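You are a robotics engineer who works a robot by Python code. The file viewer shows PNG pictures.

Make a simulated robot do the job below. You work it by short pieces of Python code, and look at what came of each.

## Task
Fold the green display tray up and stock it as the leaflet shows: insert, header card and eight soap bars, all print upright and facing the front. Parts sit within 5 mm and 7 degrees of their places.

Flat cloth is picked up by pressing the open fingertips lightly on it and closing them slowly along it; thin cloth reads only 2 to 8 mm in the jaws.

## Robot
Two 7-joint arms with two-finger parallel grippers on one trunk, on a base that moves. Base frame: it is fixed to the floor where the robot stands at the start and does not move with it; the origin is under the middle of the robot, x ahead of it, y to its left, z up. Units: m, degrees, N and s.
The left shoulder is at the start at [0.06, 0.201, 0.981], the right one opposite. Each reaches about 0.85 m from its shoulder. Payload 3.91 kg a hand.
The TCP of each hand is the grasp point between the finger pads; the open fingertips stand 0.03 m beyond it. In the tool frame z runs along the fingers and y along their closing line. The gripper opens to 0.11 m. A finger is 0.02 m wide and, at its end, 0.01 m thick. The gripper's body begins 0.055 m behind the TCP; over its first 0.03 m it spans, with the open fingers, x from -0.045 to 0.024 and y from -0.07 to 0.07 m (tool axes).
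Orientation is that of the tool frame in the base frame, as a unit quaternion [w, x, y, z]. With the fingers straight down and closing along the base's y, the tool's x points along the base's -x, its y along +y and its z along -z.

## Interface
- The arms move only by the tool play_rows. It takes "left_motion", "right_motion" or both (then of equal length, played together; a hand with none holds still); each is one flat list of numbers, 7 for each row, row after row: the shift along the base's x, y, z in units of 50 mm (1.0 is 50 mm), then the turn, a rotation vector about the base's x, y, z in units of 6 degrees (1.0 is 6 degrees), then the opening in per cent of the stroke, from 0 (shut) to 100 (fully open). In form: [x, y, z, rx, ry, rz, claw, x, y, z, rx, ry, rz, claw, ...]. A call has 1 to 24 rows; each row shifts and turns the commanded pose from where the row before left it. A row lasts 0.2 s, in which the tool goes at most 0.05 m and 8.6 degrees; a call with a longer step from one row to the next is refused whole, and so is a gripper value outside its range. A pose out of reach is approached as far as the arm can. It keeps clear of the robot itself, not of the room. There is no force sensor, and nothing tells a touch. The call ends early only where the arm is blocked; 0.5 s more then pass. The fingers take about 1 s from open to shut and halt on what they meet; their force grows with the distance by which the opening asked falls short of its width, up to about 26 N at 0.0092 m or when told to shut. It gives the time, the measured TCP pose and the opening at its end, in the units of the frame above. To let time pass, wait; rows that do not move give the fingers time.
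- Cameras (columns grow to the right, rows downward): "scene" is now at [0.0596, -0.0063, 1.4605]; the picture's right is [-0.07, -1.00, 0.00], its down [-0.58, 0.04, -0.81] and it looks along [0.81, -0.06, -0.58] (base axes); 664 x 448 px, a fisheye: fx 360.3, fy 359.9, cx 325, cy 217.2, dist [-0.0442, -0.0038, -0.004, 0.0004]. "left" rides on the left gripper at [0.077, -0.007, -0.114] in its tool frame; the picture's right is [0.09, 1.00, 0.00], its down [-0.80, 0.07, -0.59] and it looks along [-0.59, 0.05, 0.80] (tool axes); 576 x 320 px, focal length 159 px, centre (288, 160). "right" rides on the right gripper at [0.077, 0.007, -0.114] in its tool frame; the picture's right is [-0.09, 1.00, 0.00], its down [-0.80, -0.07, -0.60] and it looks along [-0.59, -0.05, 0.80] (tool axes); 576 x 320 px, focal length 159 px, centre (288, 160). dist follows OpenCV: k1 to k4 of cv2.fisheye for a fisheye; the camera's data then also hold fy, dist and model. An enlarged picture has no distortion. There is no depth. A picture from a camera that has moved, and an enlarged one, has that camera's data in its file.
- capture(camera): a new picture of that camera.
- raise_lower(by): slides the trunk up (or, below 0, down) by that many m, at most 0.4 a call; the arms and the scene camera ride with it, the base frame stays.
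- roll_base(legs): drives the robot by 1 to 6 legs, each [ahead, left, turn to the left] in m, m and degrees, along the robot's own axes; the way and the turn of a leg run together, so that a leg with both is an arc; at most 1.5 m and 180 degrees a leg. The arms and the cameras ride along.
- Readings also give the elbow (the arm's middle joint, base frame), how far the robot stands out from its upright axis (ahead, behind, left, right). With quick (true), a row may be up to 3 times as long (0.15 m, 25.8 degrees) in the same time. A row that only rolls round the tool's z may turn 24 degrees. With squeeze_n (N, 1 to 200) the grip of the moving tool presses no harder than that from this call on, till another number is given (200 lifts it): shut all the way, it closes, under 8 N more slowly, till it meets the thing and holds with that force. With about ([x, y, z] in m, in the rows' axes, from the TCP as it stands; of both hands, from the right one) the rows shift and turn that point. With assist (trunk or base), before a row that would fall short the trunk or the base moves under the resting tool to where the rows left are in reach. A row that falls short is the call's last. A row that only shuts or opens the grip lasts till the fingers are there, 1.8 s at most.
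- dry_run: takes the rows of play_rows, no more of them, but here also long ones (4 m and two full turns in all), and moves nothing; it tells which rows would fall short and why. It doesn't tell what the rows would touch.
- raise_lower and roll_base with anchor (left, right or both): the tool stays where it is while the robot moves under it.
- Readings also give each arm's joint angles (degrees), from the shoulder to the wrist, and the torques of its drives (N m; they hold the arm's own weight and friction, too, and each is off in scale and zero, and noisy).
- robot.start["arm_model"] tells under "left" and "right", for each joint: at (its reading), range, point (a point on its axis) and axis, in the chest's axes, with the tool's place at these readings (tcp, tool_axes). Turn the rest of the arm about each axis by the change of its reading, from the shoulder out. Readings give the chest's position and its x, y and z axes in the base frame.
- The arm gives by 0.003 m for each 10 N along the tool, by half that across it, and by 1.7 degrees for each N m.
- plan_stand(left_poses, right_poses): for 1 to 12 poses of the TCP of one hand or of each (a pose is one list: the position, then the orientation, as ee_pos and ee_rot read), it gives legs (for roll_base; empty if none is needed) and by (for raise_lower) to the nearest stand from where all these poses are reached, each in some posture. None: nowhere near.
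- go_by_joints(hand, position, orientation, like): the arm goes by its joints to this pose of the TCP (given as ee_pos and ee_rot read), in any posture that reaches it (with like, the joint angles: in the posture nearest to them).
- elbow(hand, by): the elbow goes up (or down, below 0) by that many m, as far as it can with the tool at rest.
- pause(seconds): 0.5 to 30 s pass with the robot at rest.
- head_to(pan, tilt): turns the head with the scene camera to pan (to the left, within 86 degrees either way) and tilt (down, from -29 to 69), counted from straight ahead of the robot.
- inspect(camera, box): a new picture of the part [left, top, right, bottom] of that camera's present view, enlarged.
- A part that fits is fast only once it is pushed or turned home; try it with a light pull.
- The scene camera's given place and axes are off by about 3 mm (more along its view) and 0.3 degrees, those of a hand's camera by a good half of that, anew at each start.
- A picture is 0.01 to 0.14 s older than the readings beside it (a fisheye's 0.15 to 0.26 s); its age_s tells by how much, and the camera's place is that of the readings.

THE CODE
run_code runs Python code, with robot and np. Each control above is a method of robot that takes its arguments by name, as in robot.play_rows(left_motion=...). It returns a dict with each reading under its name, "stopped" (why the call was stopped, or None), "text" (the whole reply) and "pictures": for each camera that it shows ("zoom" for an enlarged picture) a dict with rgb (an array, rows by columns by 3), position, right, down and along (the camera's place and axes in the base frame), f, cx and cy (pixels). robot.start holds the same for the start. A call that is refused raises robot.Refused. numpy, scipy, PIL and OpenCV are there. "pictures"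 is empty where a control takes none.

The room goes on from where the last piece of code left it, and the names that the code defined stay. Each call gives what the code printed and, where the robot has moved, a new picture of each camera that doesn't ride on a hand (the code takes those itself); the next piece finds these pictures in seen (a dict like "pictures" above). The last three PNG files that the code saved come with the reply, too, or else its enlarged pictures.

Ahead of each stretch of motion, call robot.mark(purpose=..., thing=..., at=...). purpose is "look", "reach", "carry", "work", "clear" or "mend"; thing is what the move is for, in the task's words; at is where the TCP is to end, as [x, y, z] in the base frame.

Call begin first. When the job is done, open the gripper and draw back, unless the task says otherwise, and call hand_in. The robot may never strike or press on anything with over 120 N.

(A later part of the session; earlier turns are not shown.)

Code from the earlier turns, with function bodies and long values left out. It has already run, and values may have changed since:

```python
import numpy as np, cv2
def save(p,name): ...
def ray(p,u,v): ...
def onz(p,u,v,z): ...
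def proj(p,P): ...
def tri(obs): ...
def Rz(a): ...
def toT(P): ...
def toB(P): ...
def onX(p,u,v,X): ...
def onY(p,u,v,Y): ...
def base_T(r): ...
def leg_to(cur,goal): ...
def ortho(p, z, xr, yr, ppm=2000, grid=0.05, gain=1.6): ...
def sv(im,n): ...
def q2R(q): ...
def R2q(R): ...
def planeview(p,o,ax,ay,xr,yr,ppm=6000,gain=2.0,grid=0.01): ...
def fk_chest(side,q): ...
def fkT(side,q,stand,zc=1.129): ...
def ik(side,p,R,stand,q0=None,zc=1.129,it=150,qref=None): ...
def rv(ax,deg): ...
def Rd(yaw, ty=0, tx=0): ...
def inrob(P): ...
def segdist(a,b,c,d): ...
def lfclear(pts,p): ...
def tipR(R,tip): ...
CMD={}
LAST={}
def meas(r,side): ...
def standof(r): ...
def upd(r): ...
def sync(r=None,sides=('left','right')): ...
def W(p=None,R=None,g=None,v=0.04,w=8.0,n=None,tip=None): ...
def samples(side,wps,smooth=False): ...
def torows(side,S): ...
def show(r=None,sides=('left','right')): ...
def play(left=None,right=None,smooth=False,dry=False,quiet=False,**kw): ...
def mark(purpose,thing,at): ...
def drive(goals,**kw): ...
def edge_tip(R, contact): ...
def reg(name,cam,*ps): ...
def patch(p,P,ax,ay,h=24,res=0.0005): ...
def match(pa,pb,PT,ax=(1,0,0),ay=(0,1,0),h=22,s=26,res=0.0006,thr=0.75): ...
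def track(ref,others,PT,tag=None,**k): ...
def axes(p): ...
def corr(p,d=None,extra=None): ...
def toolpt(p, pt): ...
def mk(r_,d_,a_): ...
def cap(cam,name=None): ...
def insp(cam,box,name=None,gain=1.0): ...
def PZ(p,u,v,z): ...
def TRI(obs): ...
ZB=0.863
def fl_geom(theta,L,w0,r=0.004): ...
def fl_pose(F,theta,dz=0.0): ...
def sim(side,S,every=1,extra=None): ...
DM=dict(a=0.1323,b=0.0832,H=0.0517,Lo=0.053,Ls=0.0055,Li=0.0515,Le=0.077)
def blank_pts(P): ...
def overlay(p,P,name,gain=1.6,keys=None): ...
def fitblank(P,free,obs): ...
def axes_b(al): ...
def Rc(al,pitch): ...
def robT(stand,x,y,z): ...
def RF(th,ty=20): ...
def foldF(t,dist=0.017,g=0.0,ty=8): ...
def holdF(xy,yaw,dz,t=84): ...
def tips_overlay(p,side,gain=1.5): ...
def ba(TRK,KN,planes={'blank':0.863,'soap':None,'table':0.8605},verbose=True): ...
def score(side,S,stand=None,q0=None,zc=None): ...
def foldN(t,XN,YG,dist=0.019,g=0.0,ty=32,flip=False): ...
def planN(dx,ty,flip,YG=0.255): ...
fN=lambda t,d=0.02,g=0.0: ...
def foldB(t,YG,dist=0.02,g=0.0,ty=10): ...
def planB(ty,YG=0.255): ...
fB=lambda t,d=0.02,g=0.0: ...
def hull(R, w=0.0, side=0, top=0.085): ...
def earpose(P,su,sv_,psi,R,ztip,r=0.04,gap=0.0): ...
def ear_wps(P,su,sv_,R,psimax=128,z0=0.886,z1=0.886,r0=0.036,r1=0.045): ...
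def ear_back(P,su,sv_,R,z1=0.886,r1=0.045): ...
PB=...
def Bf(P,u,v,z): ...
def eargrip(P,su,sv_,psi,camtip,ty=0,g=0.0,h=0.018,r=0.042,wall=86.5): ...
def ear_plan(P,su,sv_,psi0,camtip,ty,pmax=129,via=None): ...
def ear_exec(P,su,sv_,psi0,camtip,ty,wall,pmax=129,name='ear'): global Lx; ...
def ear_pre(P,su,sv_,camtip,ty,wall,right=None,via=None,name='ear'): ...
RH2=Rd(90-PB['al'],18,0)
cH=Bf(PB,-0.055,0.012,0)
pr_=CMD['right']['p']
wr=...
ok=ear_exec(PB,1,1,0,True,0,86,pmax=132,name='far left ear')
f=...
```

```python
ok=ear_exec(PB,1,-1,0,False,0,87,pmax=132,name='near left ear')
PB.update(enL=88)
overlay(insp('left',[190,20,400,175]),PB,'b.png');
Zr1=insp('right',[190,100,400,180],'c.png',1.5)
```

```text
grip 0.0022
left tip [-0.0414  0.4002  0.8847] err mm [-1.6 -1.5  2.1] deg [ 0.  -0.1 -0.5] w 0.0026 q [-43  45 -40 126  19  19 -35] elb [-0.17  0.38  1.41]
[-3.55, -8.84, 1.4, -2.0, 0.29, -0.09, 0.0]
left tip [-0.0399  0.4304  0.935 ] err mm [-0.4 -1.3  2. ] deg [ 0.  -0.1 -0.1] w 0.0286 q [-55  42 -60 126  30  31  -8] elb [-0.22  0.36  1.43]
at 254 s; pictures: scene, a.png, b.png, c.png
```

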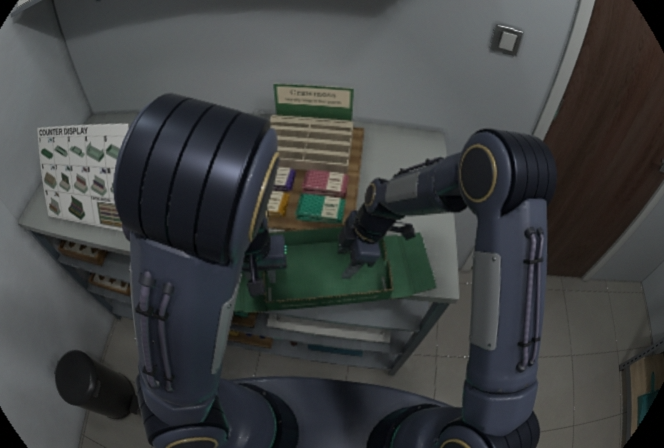

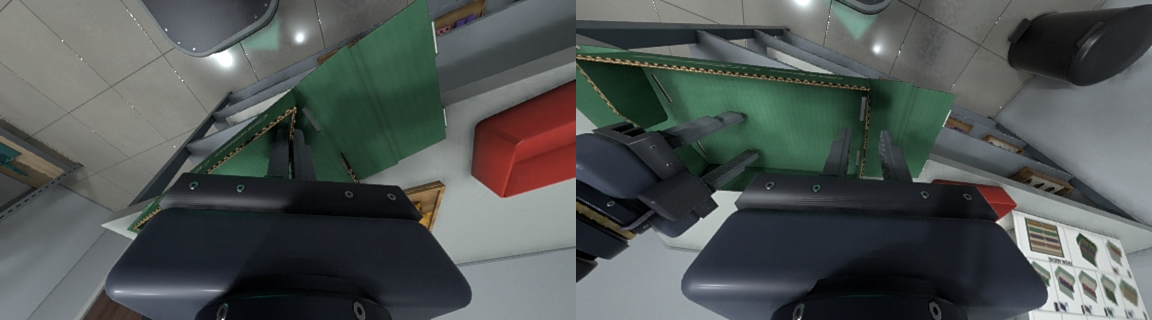

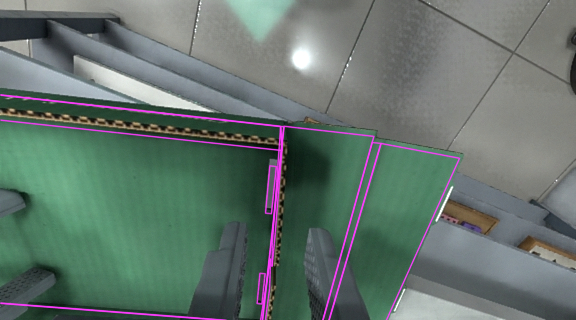

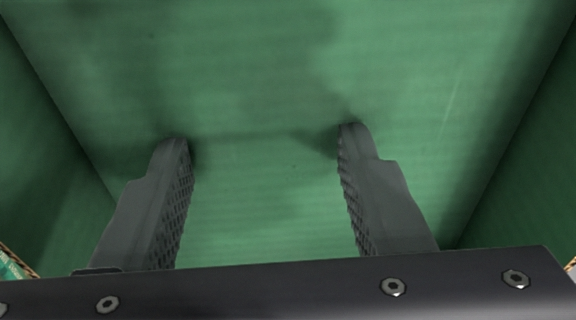

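```python
def u2(a): return np.array([np.cos(np.radians(a)),np.sin(np.radians(a))])
def stick2d(sig):
    ax=u2(sig); lat=u2(sig+90); pts=[]
    for sy in(-1,1):
        for a in np.linspace(0,90,7): pts.append((0.004-0.004*np.cos(np.radians(a)))*ax+sy*(0.006+0.004*np.sin(np.radians(a)))*lat)
        for s in np.linspace(0.004,0.085,82): pts.append(s*ax+sy*(0.010 if s<0.028 else 0.0135)*lat)
    pts.append(np.zeros(2)); return np.array(pts)
def flap2d(tb,r):
    h1=DM['Lo']*u2(tb); h2=h1+DM['Ls']*u2(tb+r/2); return h1,h2,tb+r
def push2d(tb,r,sig,si=0.034,gap=0.0):
    h1,h2,g=flap2d(tb,r); d=u2(g); nu=u2(g-90); Hs=stick2d(sig)
    al=si+Hs@d; ok=(al<=DM['Li'])&(al>=-0.004)
    off=0.0023+gap-(Hs[ok]@nu).min()
    return h2+si*d+off*nu
def endpose(P,su,sz,sig,g=0.0,v=-0.003,ty=0):
    # sz: (s outward of the floor crease, z above the floor) of the tip centre; camera toward the robot
    R=Rd(-P['al'],0,su*(90-sig))@rv([0,1,0],-ty)
    tip=Bf(P,su*(DM['a']+sz[0]),v,ZB+sz[1]); return tipR(R,tip),R,g
ST1=[(3,2,38),(9,7,38),(17,13,38),(27,15,39),(38,17,42),(49,19,47),(60,21,53),(71,23,59),(81,25,65),(88,28,70)]
ST2=[(90.5,40,75),(90.5,54,80),(90.5,68,85),(90.5,80,88),(90.5,90,90)]
for s_ in [(0,0,38)]+ST1+ST2: print(s_,np.round(push2d(*s_)*1000,1),end='; ')
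p0=push2d(0,0,38,gap=0.005)
a1=endpose(PB,1,(0.14,0.06),55); a2=endpose(PB,1,p0+0.035*u2(38)+[0.008,-0.004],38); a3=endpose(PB,1,p0,38)
Sa=samples('left',[W(p=a1[0],R=a1[1],g=0.0),W(p=a2[0],R=a2[1],v=0.025),W(p=a3[0],v=0.015)],True)
S1=[endpose(PB,1,push2d(*s_),s_[2]) for s_ in ST1]; S2_=[endpose(PB,1,push2d(*s_),s_[2]) for s_ in ST2]
print(); sim('left',Sa+S1+S2_,4); play(left=Sa,dry=True); play(left=Sa+S1+S2_,dry=True);
```

```text
(0, 0, 38) [ 94.  -32.6]; (3, 2, 38) [ 96.3 -23.1]; (9, 7, 38) [97.3  0. ]; (17, 13, 38) [94.  22.3]; (27, 15, 39) [86.4 41.6]; (38, 17, 42) [75.4 58.9]; (49, 19, 47) [61.1 73.4]; (60, 21, 53) [44.  84.4]; (71, 23, 59) [25.  91.5]; (81, 25, 65) [ 6.7 94.3]; (88, 28, 70) [-7.3 93.7]; (90.5, 40, 75) [-19.6  89.7]; (90.5, 54, 80) [-27.6  83.4]; (90.5, 68, 85) [-33.7  75.4]; (90.5, 80, 88) [-37.1  67.3]; (90.5, 90, 90) [-38.4  60.4]; 
0 [-41  35 -55 126  31  30 -20] 0.0 elb [-0.2   0.43  1.43] wr [-0.05  0.49  1.16] lf 0.392
4 [ 11  33 -37 109  43  57 -61] 0.0 elb [-0.17  0.58  1.38] wr [-0.07  0.7   1.11] lf 0.262
8 [ 30  51 -27  99  54  68 -76] 0.0 elb [-0.12  0.65  1.28] wr [-0.08  0.75  0.99] lf 0.203
12 [ 28  52 -25 102  56  64 -77] 0.0 elb [-0.11  0.64  1.28] wr [-0.07  0.72  0.98] lf 0.21
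16 [ 17  37 -29 110  52  62 -66] 0.0 elb [-0.15  0.6   1.36] wr [-0.06  0.69  1.08] lf 0.261
20 [-18  28 -38 117  35  41 -30] 0.0 elb [-0.2   0.51  1.43] wr [-0.02  0.55  1.17] lf 0.368
24 [-43  41 -48 114  23  38  -2] 0.0 elb [-0.18  0.4   1.42] wr [0.   0.43 1.17] lf 0.43
26 [-46  47 -49 112  23  37   2] 0.0 elb [-0.17  0.37  1.41] wr [0.01 0.41 1.16] lf 0.435
12 rows: every row is in reach
27 rows: every row is in reach
at 254 s; pictures: scene
```

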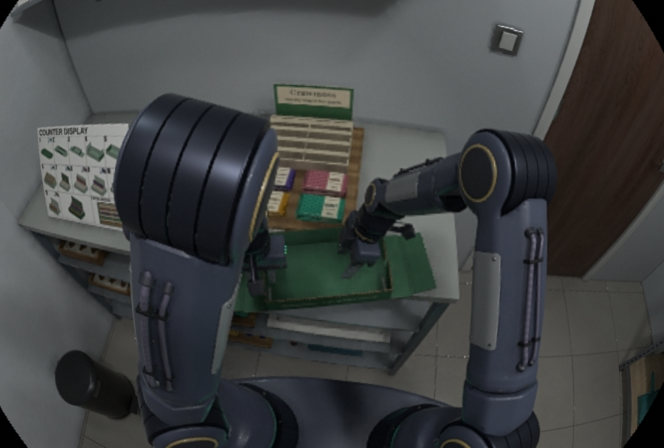

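```python
VV=-0.008
SI1=[0.041,0.040,0.038,0.036]+[0.034]*6
p0=push2d(0,0,38,0.041,gap=0.005)
a1=endpose(PB,1,(0.145,0.06),55,v=VV); a2=endpose(PB,1,p0+0.028*u2(38)+[0.008,-0.002],38,v=VV); a3=endpose(PB,1,p0,38,v=VV)
Sa=samples('left',[W(p=a1[0],R=a1[1],g=0.0),W(p=a2[0],R=a2[1],v=0.025),W(p=a3[0],v=0.012)],True)
S1=[endpose(PB,1,push2d(*s_,si),s_[2],v=VV) for s_,si in zip(ST1,SI1)]
mark('reach','green display tray: left end flap',a3[0])
play(left=Sa,squeeze_n=200); a=cap('left')['rgb']
mark('work','green display tray: fold the left end wall up',S1[-1][0])
play(left=S1[:5]); b=cap('left')['rgb']
sv(np.clip(np.hstack([a,b])*1.4,0,255).astype(np.uint8),'a.png')
```

```text
left tip [-0.03    0.5391  0.837 ] err mm [-1.9 -0.4  2. ] deg [-0.  -0.3  0.1] w 0.0 q [ 28  52 -27 102  57  65 -79] elb [-0.11  0.64  1.28]
left tip [-0.0225  0.5133  0.9239] err mm [-0.7 -1.5  2.1] deg [ 0.5 -0.3  0.1] w 0.0 q [ 16  36 -30 112  52  62 -67] elb [-0.16  0.6   1.37]
at 259 s; pictures: scene, a.png
```

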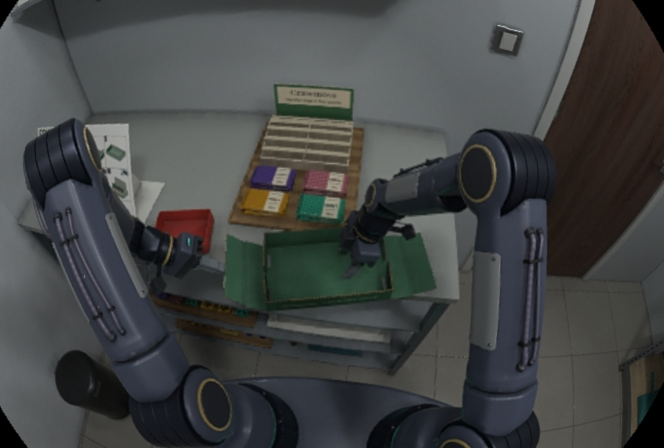

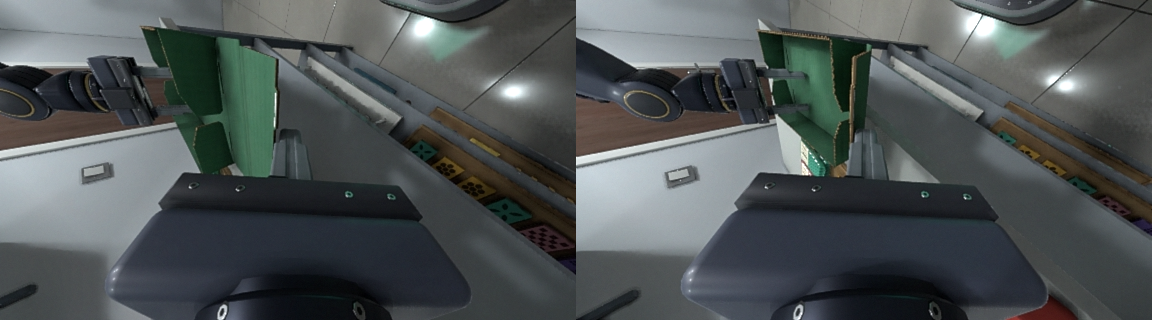

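```python
play(left=S1[5:]+[endpose(PB,1,push2d(*ST2[0]),ST2[0][2],v=VV)])
Lx=cap('left','a.png'); Zl1=insp('left',[200,10,380,175],'b.png',1.6); Zs1=insp('scene',[235,215,335,320],'c.png',1.5)
```

```text
left tip [0.     0.4222 0.955 ] err mm [-1.6 -0.5  2.4] deg [ 0.4 -0.5  0.1] w 0.0 q [-35  32 -45 118  28  37 -13] elb [-0.2   0.46  1.43]
at 260 s; pictures: scene, a.png, b.png, c.png
```

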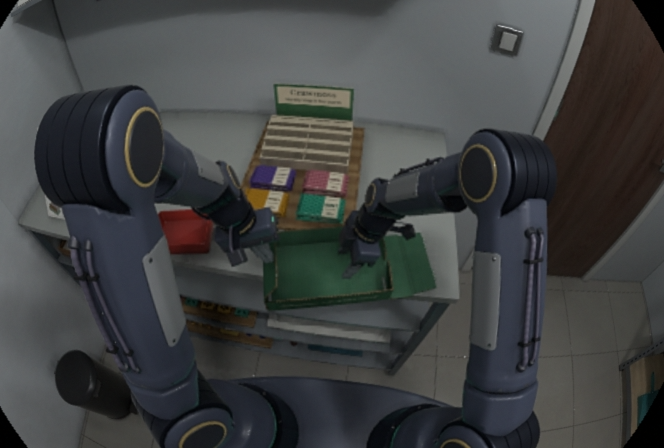

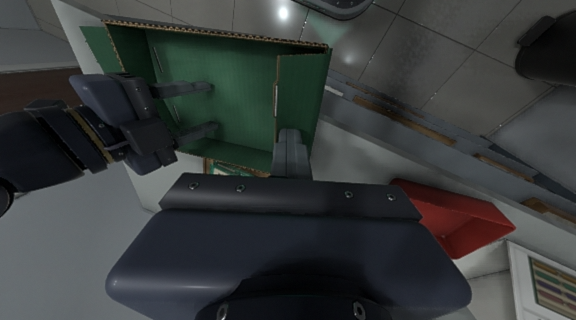

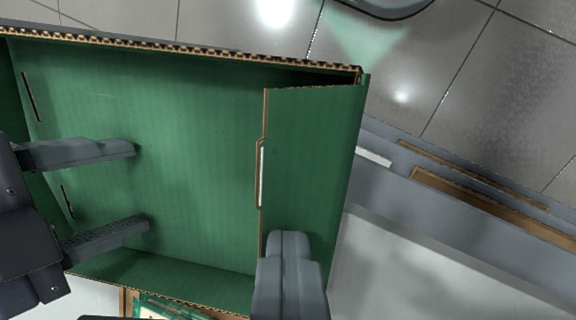

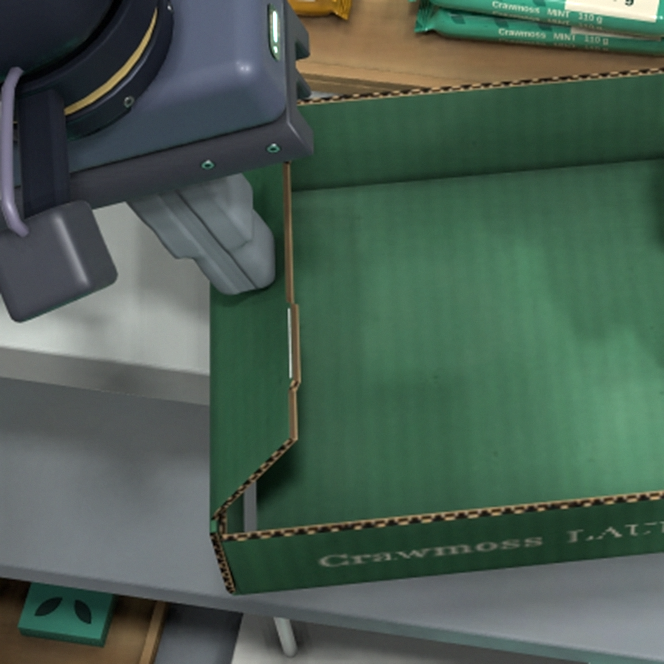

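```python
import inspect as _ins
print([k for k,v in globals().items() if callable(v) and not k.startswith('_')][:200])
print(PB, DM, ST2, VV, SI1)
print(CMD)
ps=cap('scene','s.png'); pl=cap('left','l.png'); pr=cap('right','r.png')
```

```text
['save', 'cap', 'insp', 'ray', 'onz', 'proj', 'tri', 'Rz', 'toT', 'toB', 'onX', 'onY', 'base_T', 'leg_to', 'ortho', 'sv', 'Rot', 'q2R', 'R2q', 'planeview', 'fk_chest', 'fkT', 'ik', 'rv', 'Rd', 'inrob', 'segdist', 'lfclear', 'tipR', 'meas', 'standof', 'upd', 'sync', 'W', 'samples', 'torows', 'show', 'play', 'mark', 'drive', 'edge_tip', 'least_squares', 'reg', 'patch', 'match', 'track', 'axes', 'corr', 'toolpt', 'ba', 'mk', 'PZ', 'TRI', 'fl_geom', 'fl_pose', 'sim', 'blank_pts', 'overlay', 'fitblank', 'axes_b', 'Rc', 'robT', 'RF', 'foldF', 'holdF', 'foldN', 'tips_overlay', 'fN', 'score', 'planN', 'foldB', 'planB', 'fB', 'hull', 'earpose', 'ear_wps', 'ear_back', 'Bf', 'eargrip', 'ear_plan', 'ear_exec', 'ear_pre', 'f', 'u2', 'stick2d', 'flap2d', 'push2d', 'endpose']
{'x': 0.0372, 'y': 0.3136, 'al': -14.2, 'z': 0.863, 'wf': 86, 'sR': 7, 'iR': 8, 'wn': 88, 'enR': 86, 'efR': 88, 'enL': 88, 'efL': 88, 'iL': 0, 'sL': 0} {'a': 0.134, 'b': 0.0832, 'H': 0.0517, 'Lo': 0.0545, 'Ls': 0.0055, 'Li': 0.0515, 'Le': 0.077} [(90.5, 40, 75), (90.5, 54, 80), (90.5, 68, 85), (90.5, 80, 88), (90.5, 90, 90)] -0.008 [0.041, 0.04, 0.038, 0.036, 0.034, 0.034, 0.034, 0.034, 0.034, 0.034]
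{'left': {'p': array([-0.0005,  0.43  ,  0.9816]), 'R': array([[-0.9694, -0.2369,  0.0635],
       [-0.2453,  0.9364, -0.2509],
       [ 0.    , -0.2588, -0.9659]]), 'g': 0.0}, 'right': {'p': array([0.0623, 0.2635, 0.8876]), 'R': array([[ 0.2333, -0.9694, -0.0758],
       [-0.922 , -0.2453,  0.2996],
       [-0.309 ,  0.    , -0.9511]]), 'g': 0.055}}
at 260 s; pictures: s.png, l.png, r.png
```

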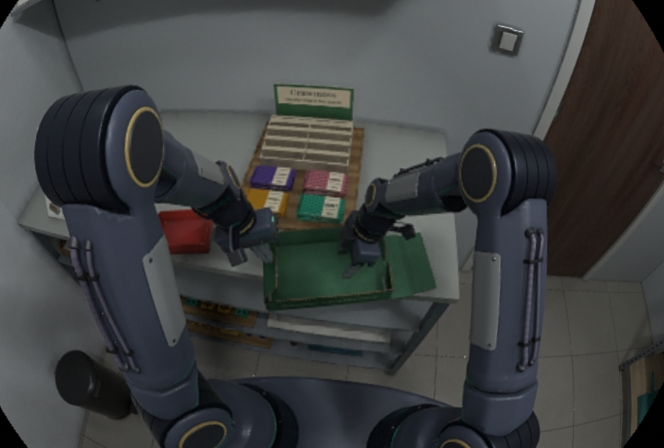

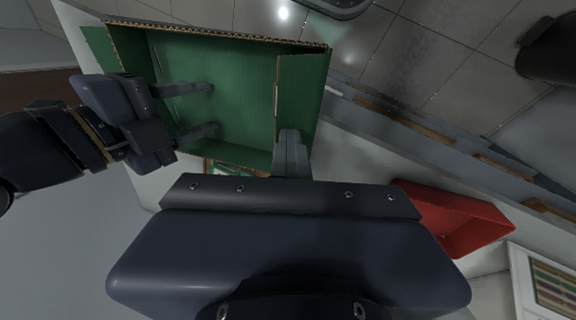

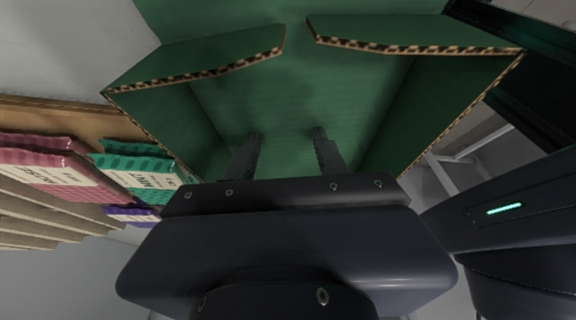

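```python
for s in ST2: print(s, np.round(push2d(*s),4), [np.round(x,4) for x in flap2d(s[0],s[1])[:2]])
pz=insp('left',[230,20,400,190],'z1.png',1.6)
pz2=insp('scene',[230,190,380,330],'z2.png',1.8)
```

```text
(90.5, 40, 75) [-0.0196  0.0897] [array([-0.0005,  0.0545]), array([-0.0024,  0.0596])]
(90.5, 54, 80) [-0.0276  0.0834] [array([-0.0005,  0.0545]), array([-0.003 ,  0.0594])]
(90.5, 68, 85) [-0.0337  0.0754] [array([-0.0005,  0.0545]), array([-0.0036,  0.059 ])]
(90.5, 80, 88) [-0.0371  0.0673] [array([-0.0005,  0.0545]), array([-0.004 ,  0.0587])]
(90.5, 90, 90) [-0.0384  0.0604] [array([-0.0005,  0.0545]), array([-0.0044,  0.0584])]
at 260 s; pictures: z1.png, z2.png
```

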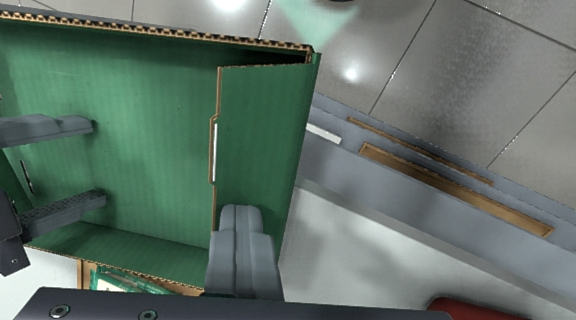

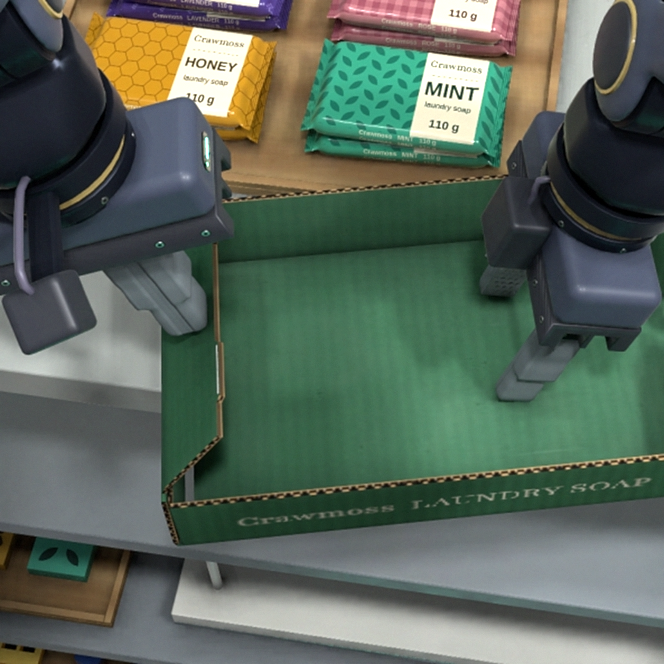

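```python
S=[endpose(PB,1,push2d(*s),s[2],v=VV) for s in ST2[1:]]
mark('work','left roll-over of the display tray',S[-1][0])
r=play(left=S)
pl=cap('left','l.png'); pz=insp('left',[230,20,400,190],'z1.png',1.6)
pz2=insp('scene',[230,190,380,330],'z2.png',1.8)
```

```text
left tip [0.0057 0.4053 0.927 ] err mm [-0.4  1.   3.6] deg [-0.  -0.2  0. ] w 0.0 q [-47  46 -50 114  23  37   2] elb [-0.18  0.37  1.41]
at 261 s; pictures: scene, l.png, z1.png, z2.png
```

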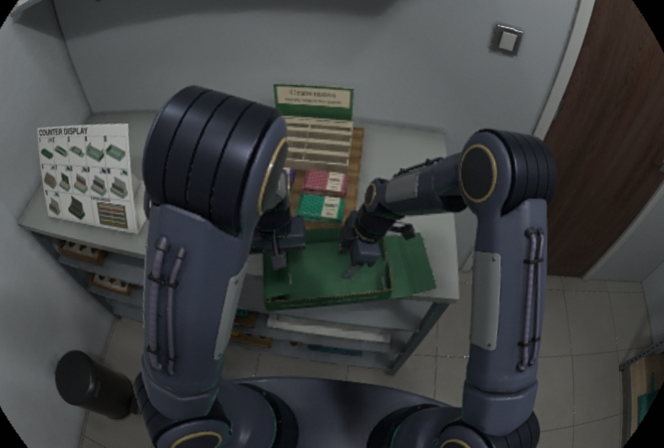

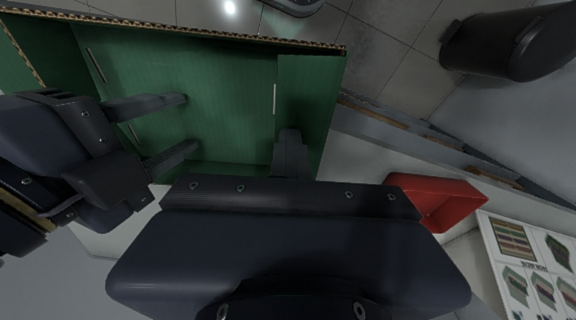

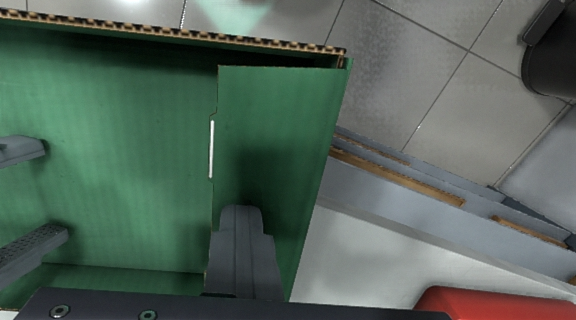

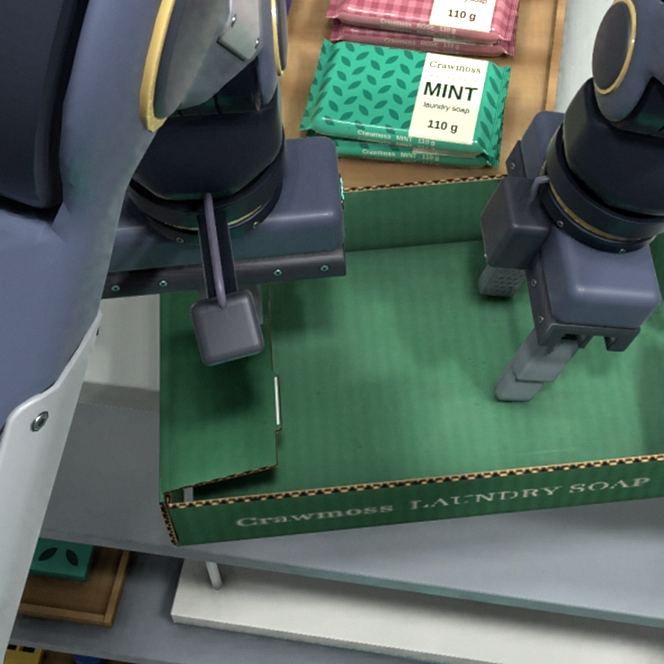

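```python
def uvz(P,X):
    n,e=axes_b(P['al']); d=np.array(X)-[P['x'],P['y'],0]; return np.round([d@e,d@n,X[2]-ZB],4)
za=insp('left',[265,35,365,125],'z1.png',2.0)
zb=insp('scene',[250,265,310,325],'z2.png',2.0)
zc_=cap('right','r.png')
print(LAST['text'][:1500])
```

```text
time_s: 261.5
left_ee_pos: [0.6515, 0.0653, 0.957]
left_ee_rot: [0.001, 0.392, 0.92, -0.001]
left_grip_width: 0.0
left_joint angles: [-46.9, 45.9, -49.8, 113.7, 22.6, 37.2, 2.2]
left_joint torques: [-2.64, -8.63, -0.2, -2.14, 0.0, -0.12, -0.1]
left_elbow: [0.5247, 0.2089, 1.4118]
right_ee_pos: [0.5575, -0.0534, 0.8948]
right_ee_rot: [0.148, -0.367, 0.916, 0.059]
right_grip_width: 0.0551
right_joint angles: [-24.1, 58.3, -9.8, 92.0, 12.9, 35.6, -95.6]
right_joint torques: [-3.12, -10.65, -0.48, -2.82, -0.51, -0.67, -0.09]
right_elbow: [0.3386, -0.0096, 1.3361]
left joints allow a turn about the tool's z of: [240.0, -200.0]
trunk travel left (down, up): [-0.573, 0.017]
robot x, y, heading: [0.3113, 0.3478, -60.5]
stands out: [0.537, 0.287, 0.299, 0.294]
chest position: [0.3114, 0.3452, 1.1289]
chest axes: [[0.4955, -0.8686, -0.0011], [0.8686, 0.4955, 0.0], [0.0005, -0.001, 1.0]]
head pan, tilt: [7.9, 52.0]
at 261 s; pictures: z1.png, z2.png, r.png
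```

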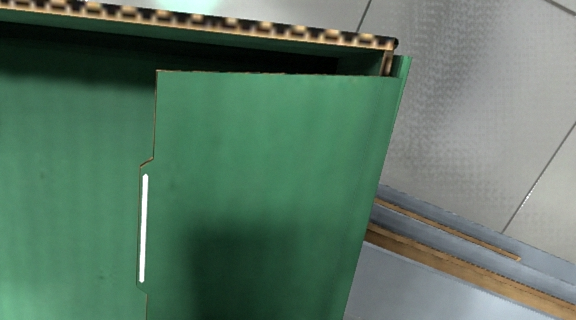

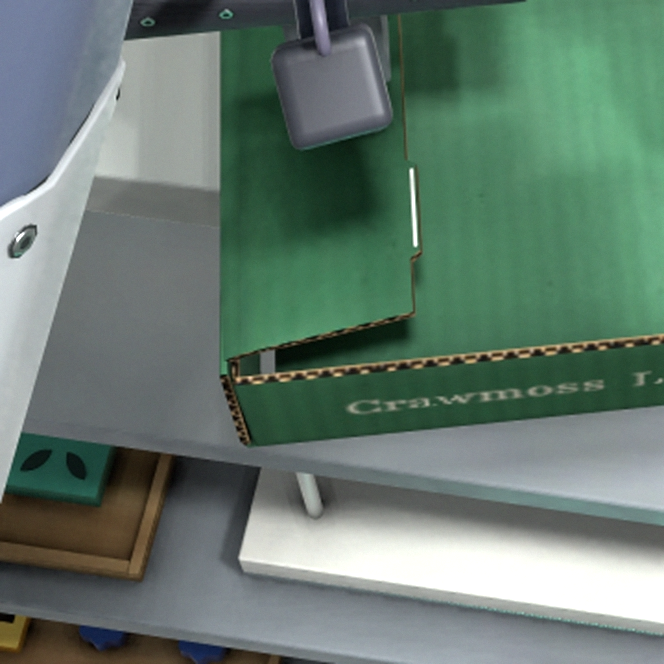

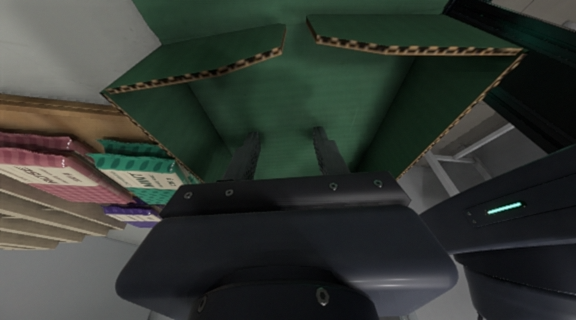

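```python
for nm,o in dict(corner=[(za,157,71),(zb,413,315)],wh1=[(za,146,175),(zb,415,246)],wh2=[(za,141,281),(zb,412,169)],root=[(za,399,75),(zb,227,360)],wallend=[(za,395,42),(zb,236,380)]).items():
    X,e=TRI(o); print(nm,uvz(PB,X),np.round(e,4))
p,R=meas(LAST,'left'); print('tip',uvz(PB,p+0.03*R[:,2]))
show(LAST)
```

```text
corner [ 0.0805 -0.0789  0.0613] [0.0013 0.0013]
wh1 [ 0.0788 -0.0578  0.0623] [0.0014 0.0014]
wh2 [ 0.0784 -0.0293  0.0564] [0.0013 0.0013]
root [ 0.1345 -0.0834  0.0562] [0.0015 0.0015]
wallend [ 0.1322 -0.0892  0.0547] [0.0015 0.0015]
tip [ 0.0966 -0.008   0.064 ]
left tip [0.0057 0.4053 0.927 ] err mm [-0.4  1.   3.6] deg [-0.  -0.2  0. ] w 0.0 q [-47  46 -50 114  23  37   2] elb [-0.18  0.37  1.41]
right tip [0.0601 0.2741 0.8663] err mm [0.1 1.5 7.2] deg [ 0.3  0.1 -0.1] w 0.0551 q [-24  58 -10  92  13  36 -96] elb [-0.08  0.1   1.34]
at 261 s; pictures: none, as the robot has not moved
```

```python
def endw(P,su,si,so,z,v=VV):
    # inner pad at si, outer pad at so (s outward of the floor crease), tips z above the floor
    return endpose(P,su,((si+so)/2,z),90,g=so-si,v=v)
S=[endw(PB,1,-0.0390,-0.026,0.0630),endw(PB,1,-0.040,-0.010,0.0635),endw(PB,1,-0.041,0.007,0.0635),endw(PB,1,-0.041,0.007,0.0625)]
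r=play(left=S)
pz=insp('left',[220,20,390,190],'z1.png',1.8)
pz2=insp('scene',[230,210,340,320],'z2.png',1.8)
```

```text
left tip [-0.001   0.4246  0.9289] err mm [-1.8 -0.3  3.4] deg [-0.3 -0.   0. ] w 0.048 q [-45  44 -51 115  21  36   0] elb [-0.18  0.38  1.41]
at 263 s; pictures: scene, z1.png, z2.png
```

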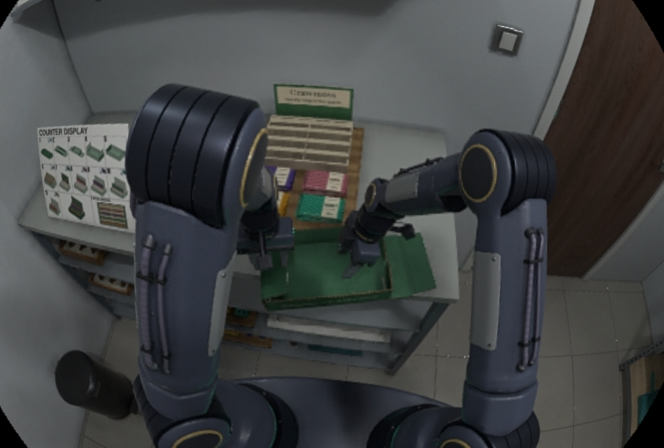

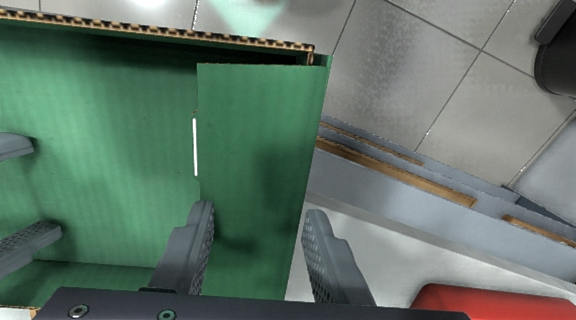

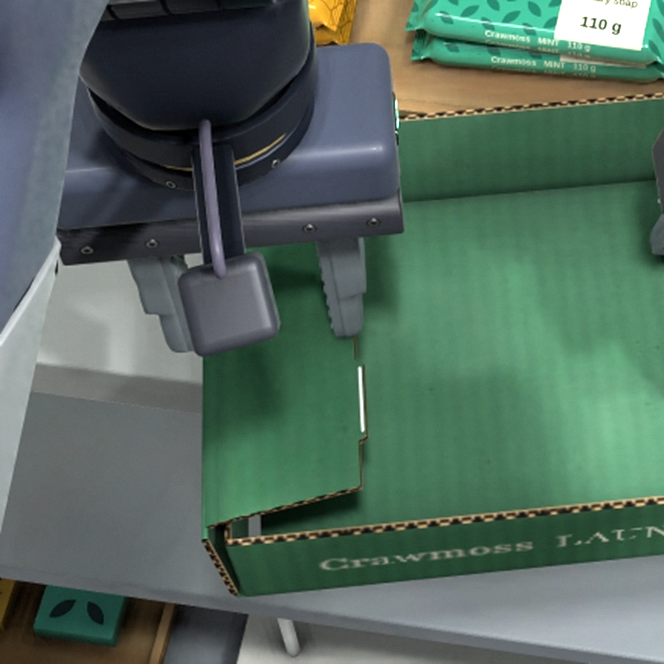

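```python
S=[endw(PB,1,-0.0410,0.0115,0.0620),endw(PB,1,-0.0410,0.0115,0.0570),endw(PB,1,-0.0405,0.0120,0.0510),endw(PB,1,-0.0380,0.0050,0.0460),endw(PB,1,-0.0340,0.0035,0.0400),endw(PB,1,-0.0340,0.0035,0.0370)]
r=play(left=S)
pz=insp('left',[220,20,390,190],'z1.png',1.8)
pz2=insp('scene',[230,210,340,320],'z2.png',1.8)
```

```text
left tip [-0.0001  0.4264  0.9124] err mm [-0.4 -0.7 12.4] deg [0.8 0.1 0. ] w 0.0377 q [-43  46 -49 115  22  34  -1] elb [-0.17  0.37  1.4 ]
at 264 s; pictures: scene, z1.png, z2.png
```

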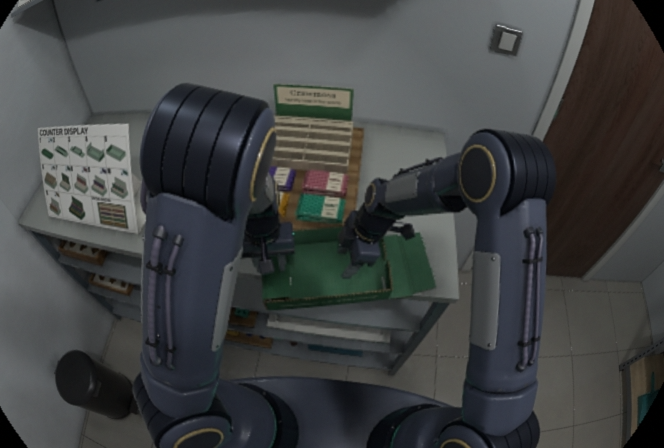

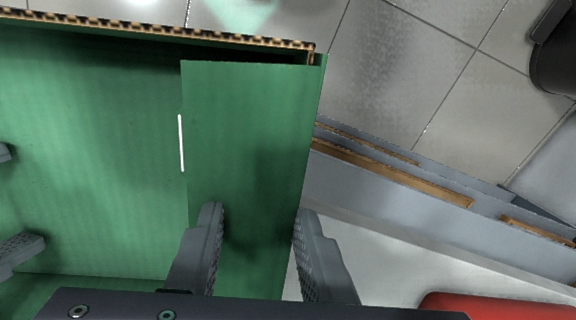

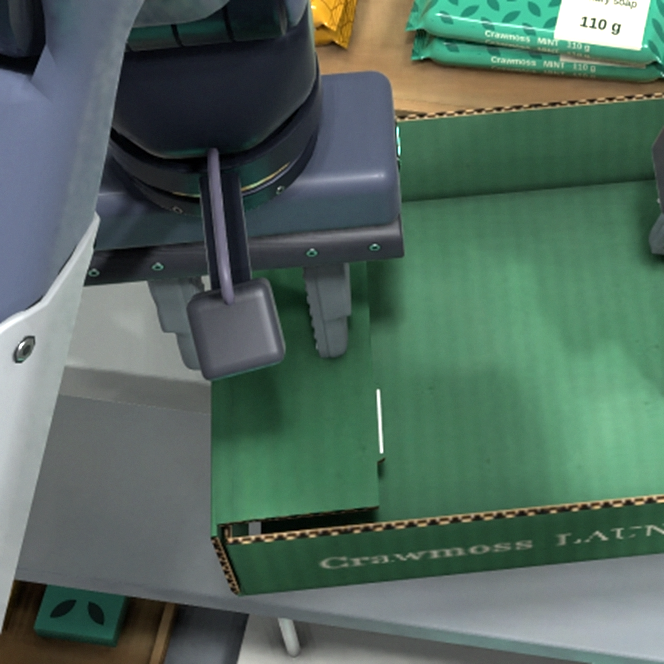

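```python
print(LAST['left_joint torques'],LAST['right_joint torques']); show(LAST)
za=insp('left',[255,30,365,120],'z1.png',2.2)
zb=insp('scene',[250,265,310,325],'z2.png',2.2)
zc_=insp('left',[240,100,350,200],'z3.png',2.2)
```

```text
[-0.94, -0.99, 1.75, 0.31, 0.57, -0.59, 0.01] [-3.4, -10.91, -0.27, -1.86, -0.56, -0.1, -0.11]
left tip [-0.0001  0.4264  0.9124] err mm [-0.4 -0.7 12.4] deg [0.8 0.1 0. ] w 0.0377 q [-43  46 -49 115  22  34  -1] elb [-0.17  0.37  1.4 ]
right tip [0.0601 0.2741 0.8663] err mm [0.  1.5 7.2] deg [ 0.4 -0.1 -0.1] w 0.0551 q [-24  58 -10  92  13  36 -96] elb [-0.08  0.1   1.33]
at 264 s; pictures: z1.png, z2.png, z3.png
```

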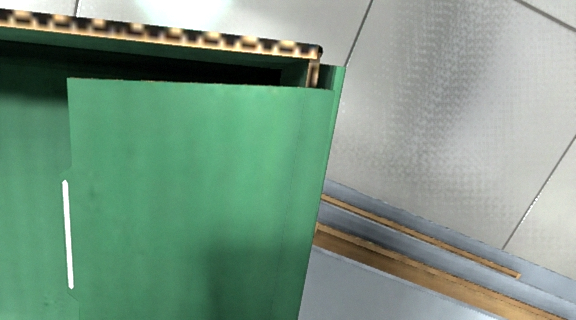

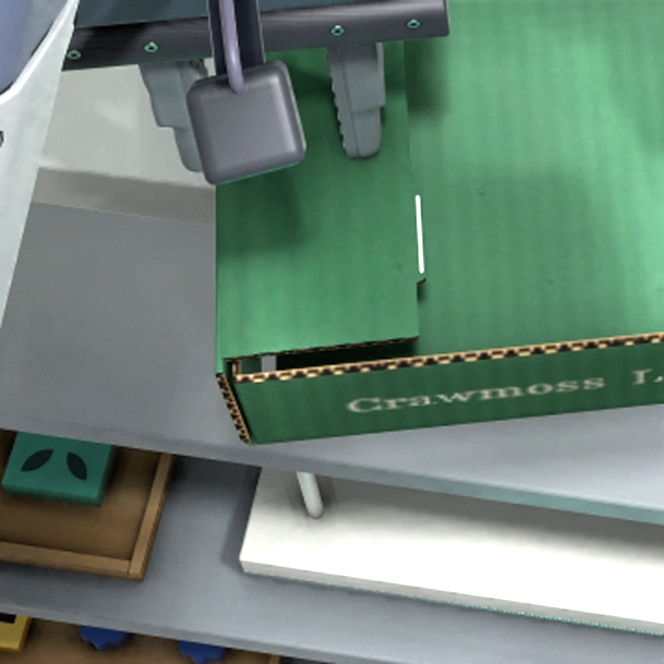

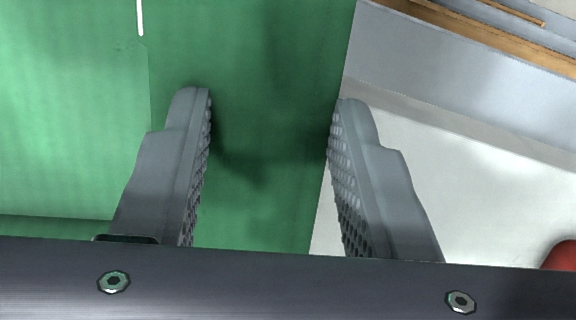

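```python
S=[endw(PB,1,-0.0365,0.0065,z) for z in (0.040,0.040,0.040,0.036,0.032)]
r=play(left=S); print(r['left_joint torques'])
pz=insp('left',[220,20,390,190],'z1.png',1.8)
pz2=insp('scene',[230,210,340,320],'z2.png',1.8)
```

```text
left tip [-0.0001  0.4272  0.9126] err mm [-0.3 -0.5 17.6] deg [1.3 0.1 0. ] w 0.0433 q [-44  47 -50 115  24  35  -2] elb [-0.17  0.37  1.41]
[0.07, 0.85, 2.79, 0.84, 0.9, -1.14, 0.05]
at 265 s; pictures: scene, z1.png, z2.png
```

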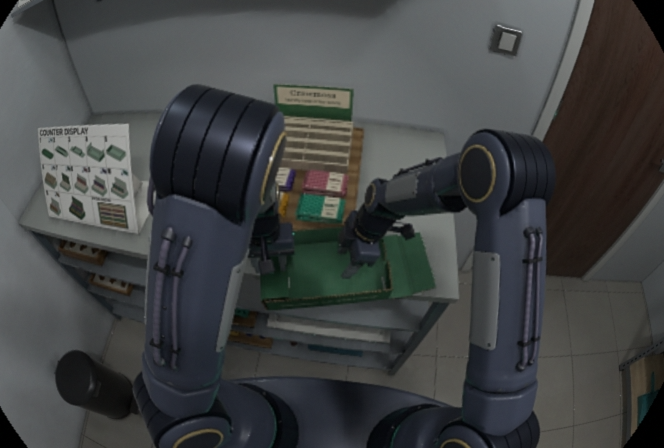

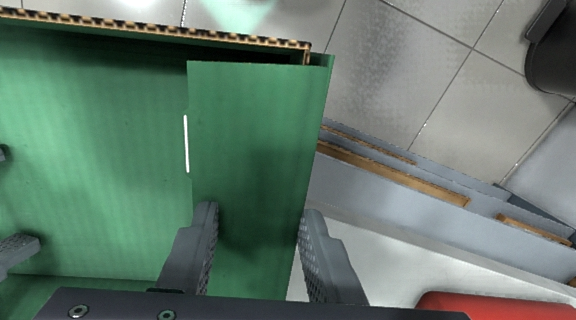

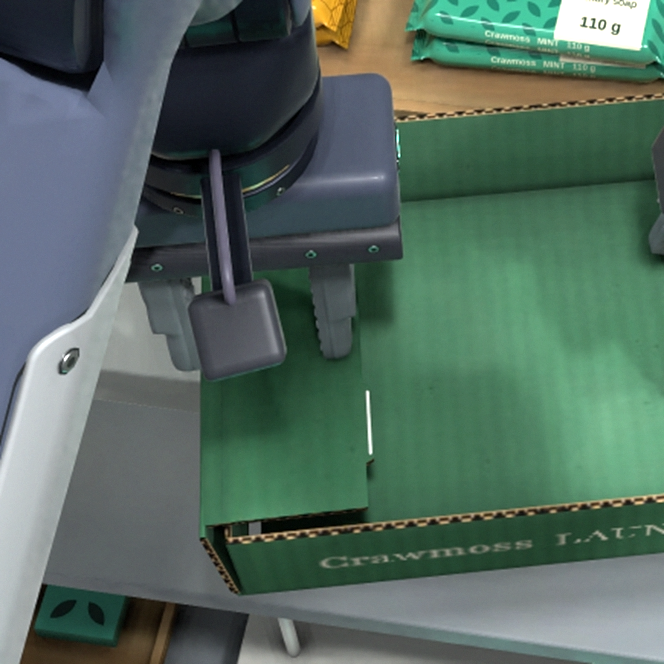

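```python
za=insp('left',[285,115,345,175],'z1.png',2.2)
zb=insp('scene',[250,245,295,290],'z2.png',2.2)
im=tips_overlay
p,R=meas(LAST,'left'); print('tip',uvz(PB,p+0.03*R[:,2]))
zc_=insp('left',[265,35,365,125],'z3.png',2.0)
```

```text
tip [ 0.1193 -0.0083  0.0496]
at 265 s; pictures: z1.png, z2.png, z3.png
```

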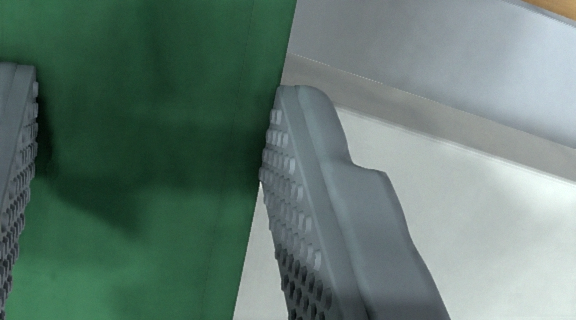

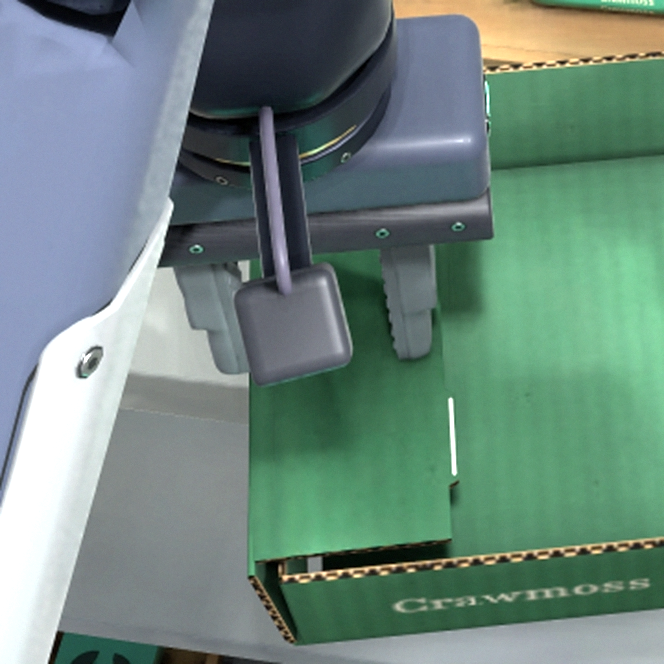

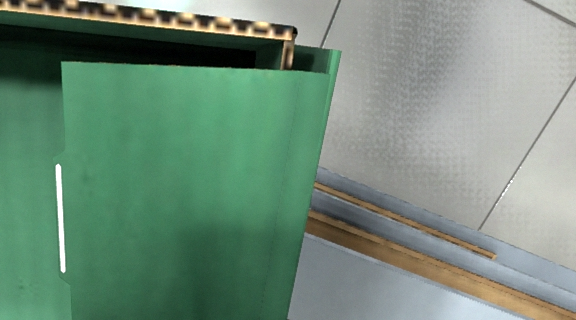

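```python
def fing_overlay(p,side,name,gain=2.0,zs=(0.03,0.023,0.015,0.0)):
    im=np.ascontiguousarray(np.clip(p['rgb']*float(gain),0,255).astype(np.uint8)); P,R=meas(LAST,side); w=LAST[side+'_grip_width']
    for sy in(-1,1):
        for z in zs:
            Q=toB(np.array([P+R@np.array([sx*0.01,sy*w/2,z]) for sx in(-1,1)])); uv=proj(corr(p),Q)
            cv2.line(im,tuple(np.round(uv[0]*16).astype(int)),tuple(np.round(uv[1]*16).astype(int)),(255,0,255),1,cv2.LINE_AA,4)
    sv(im,name)
z4=insp('left',[265,115,345,175])
fing_overlay(z4,'left','z1.png'); fing_overlay(zb,'left','z2.png',zs=(0.03,))
zs_=insp('scene',[250,265,310,325],'z3.png',2.2)
for nm,o in dict(corner=[(zc_,62,62),(zb,450,540)],root=[(zc_,328,73),(zb,255,561)],outer=[(zc_,342,50),(zb,248,576)],wallend=[(zc_,295,30),(zb,282,578)]).items():
    X,e=TRI(o); print(nm,uvz(PB,X),np.round(e,4))
```

```text
corner [ 0.084  -0.0784  0.043 ] [0.0008 0.0008]
root [ 0.1402 -0.0824  0.0522] [0.0012 0.0012]
outer [ 0.1423 -0.0866  0.0516] [0.0012 0.0012]
wallend [ 0.1322 -0.0888  0.0523] [0.0009 0.0009]
at 265 s; pictures: z1.png, z2.png, z3.png
```

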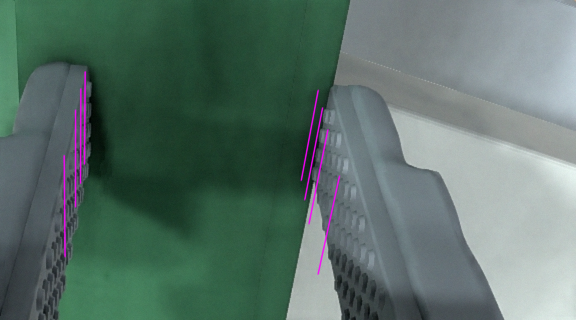

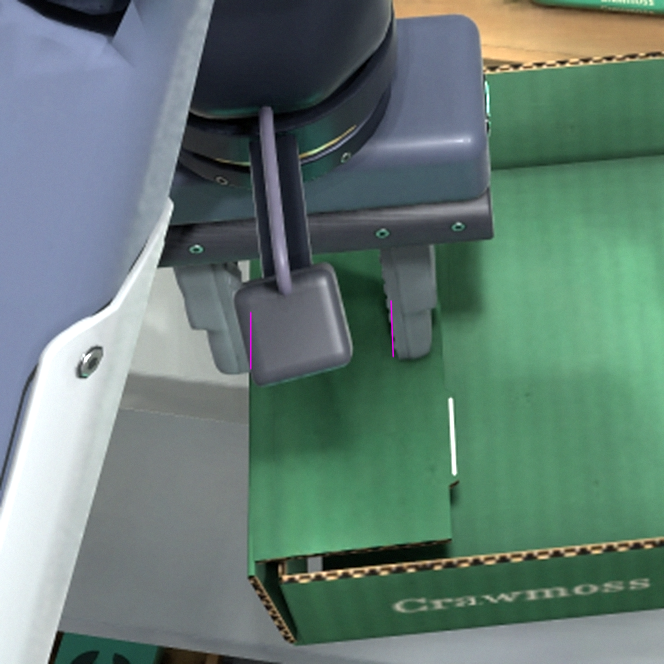

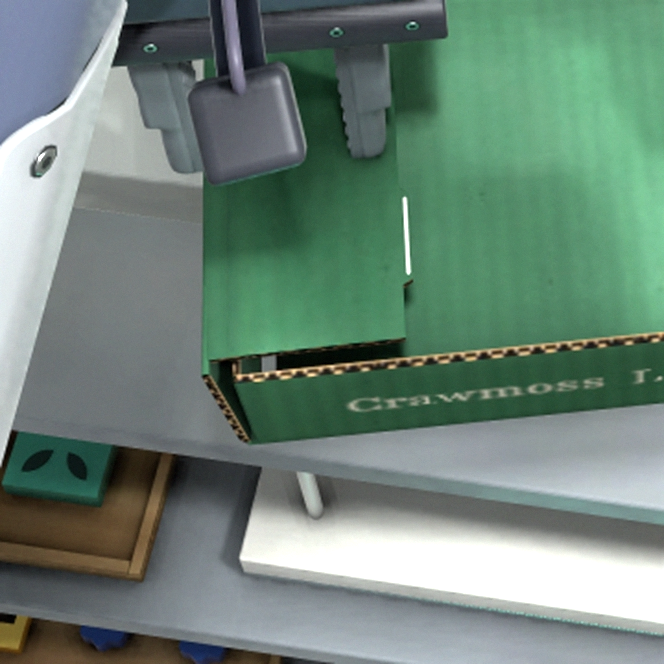

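```python
mark('mend','left roll-over of the display tray',endw(PB,1,-0.034,0.021,0.038)[0])
S=[endw(PB,1,-0.0365,0.0065,0.047),endw(PB,1,-0.0365,0.0065,0.055)]
S+=[endw(PB,1,-0.0355,0.021,0.055)]*3
# the grip lags the arm: centre shifts a row later
S[2]=(S[1][0],S[1][1],S[2][2])
S+=[endw(PB,1,-0.0355,0.021,z) for z in (0.049,0.043,0.038)]
r=play(left=S); print(r['left_joint torques'])
pz=insp('left',[220,20,390,190],'z1.png',1.8)
pz2=insp('scene',[230,210,340,320],'z2.png',1.8)
```

```text
left tip [-0.0019  0.4343  0.9087] err mm [-0.5  0.2  7.7] deg [-0.7 -0.6 -0.1] w 0.0564 q [-40  45 -48 116  24  32  -5] elb [-0.16  0.39  1.41]
[-1.53, -4.39, 0.24, -0.48, -0.13, -0.4, -0.01]
at 268 s; pictures: scene, z1.png, z2.png
```

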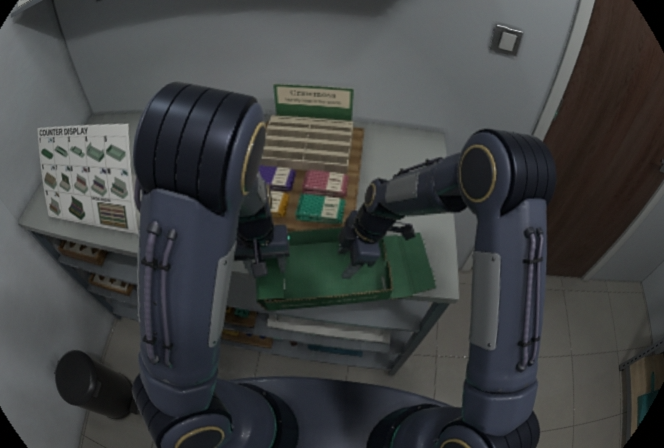

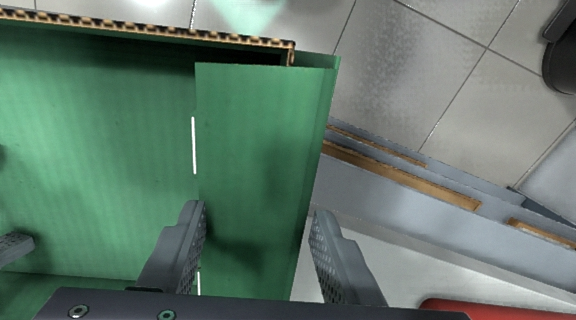

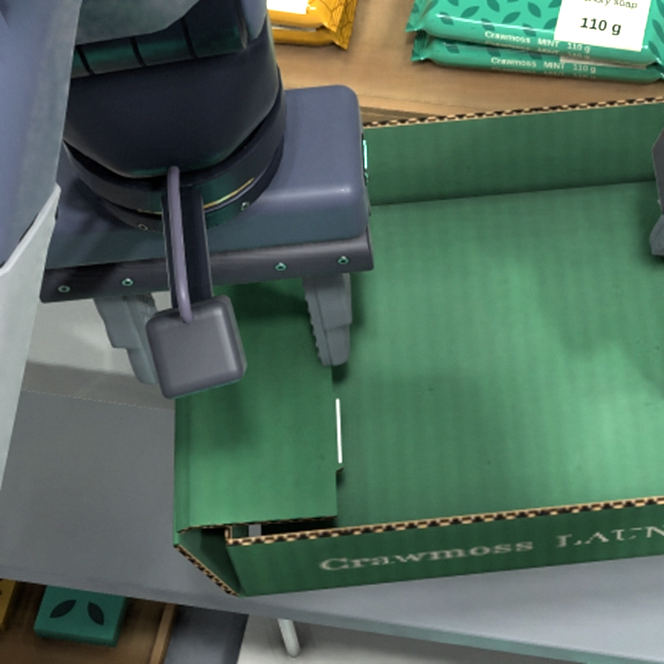

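```python
za=insp('left',[260,35,360,125],'z1.png',2.0)
zb=insp('scene',[245,265,305,325],'z2.png',2.2)
z4=insp('left',[265,115,345,175]); fing_overlay(z4,'left','z3.png')
p,R=meas(LAST,'left'); print('tip',uvz(PB,p+0.03*R[:,2]))
```

```text
tip [ 0.1266 -0.0083  0.0457]
at 268 s; pictures: z1.png, z2.png, z3.png
```

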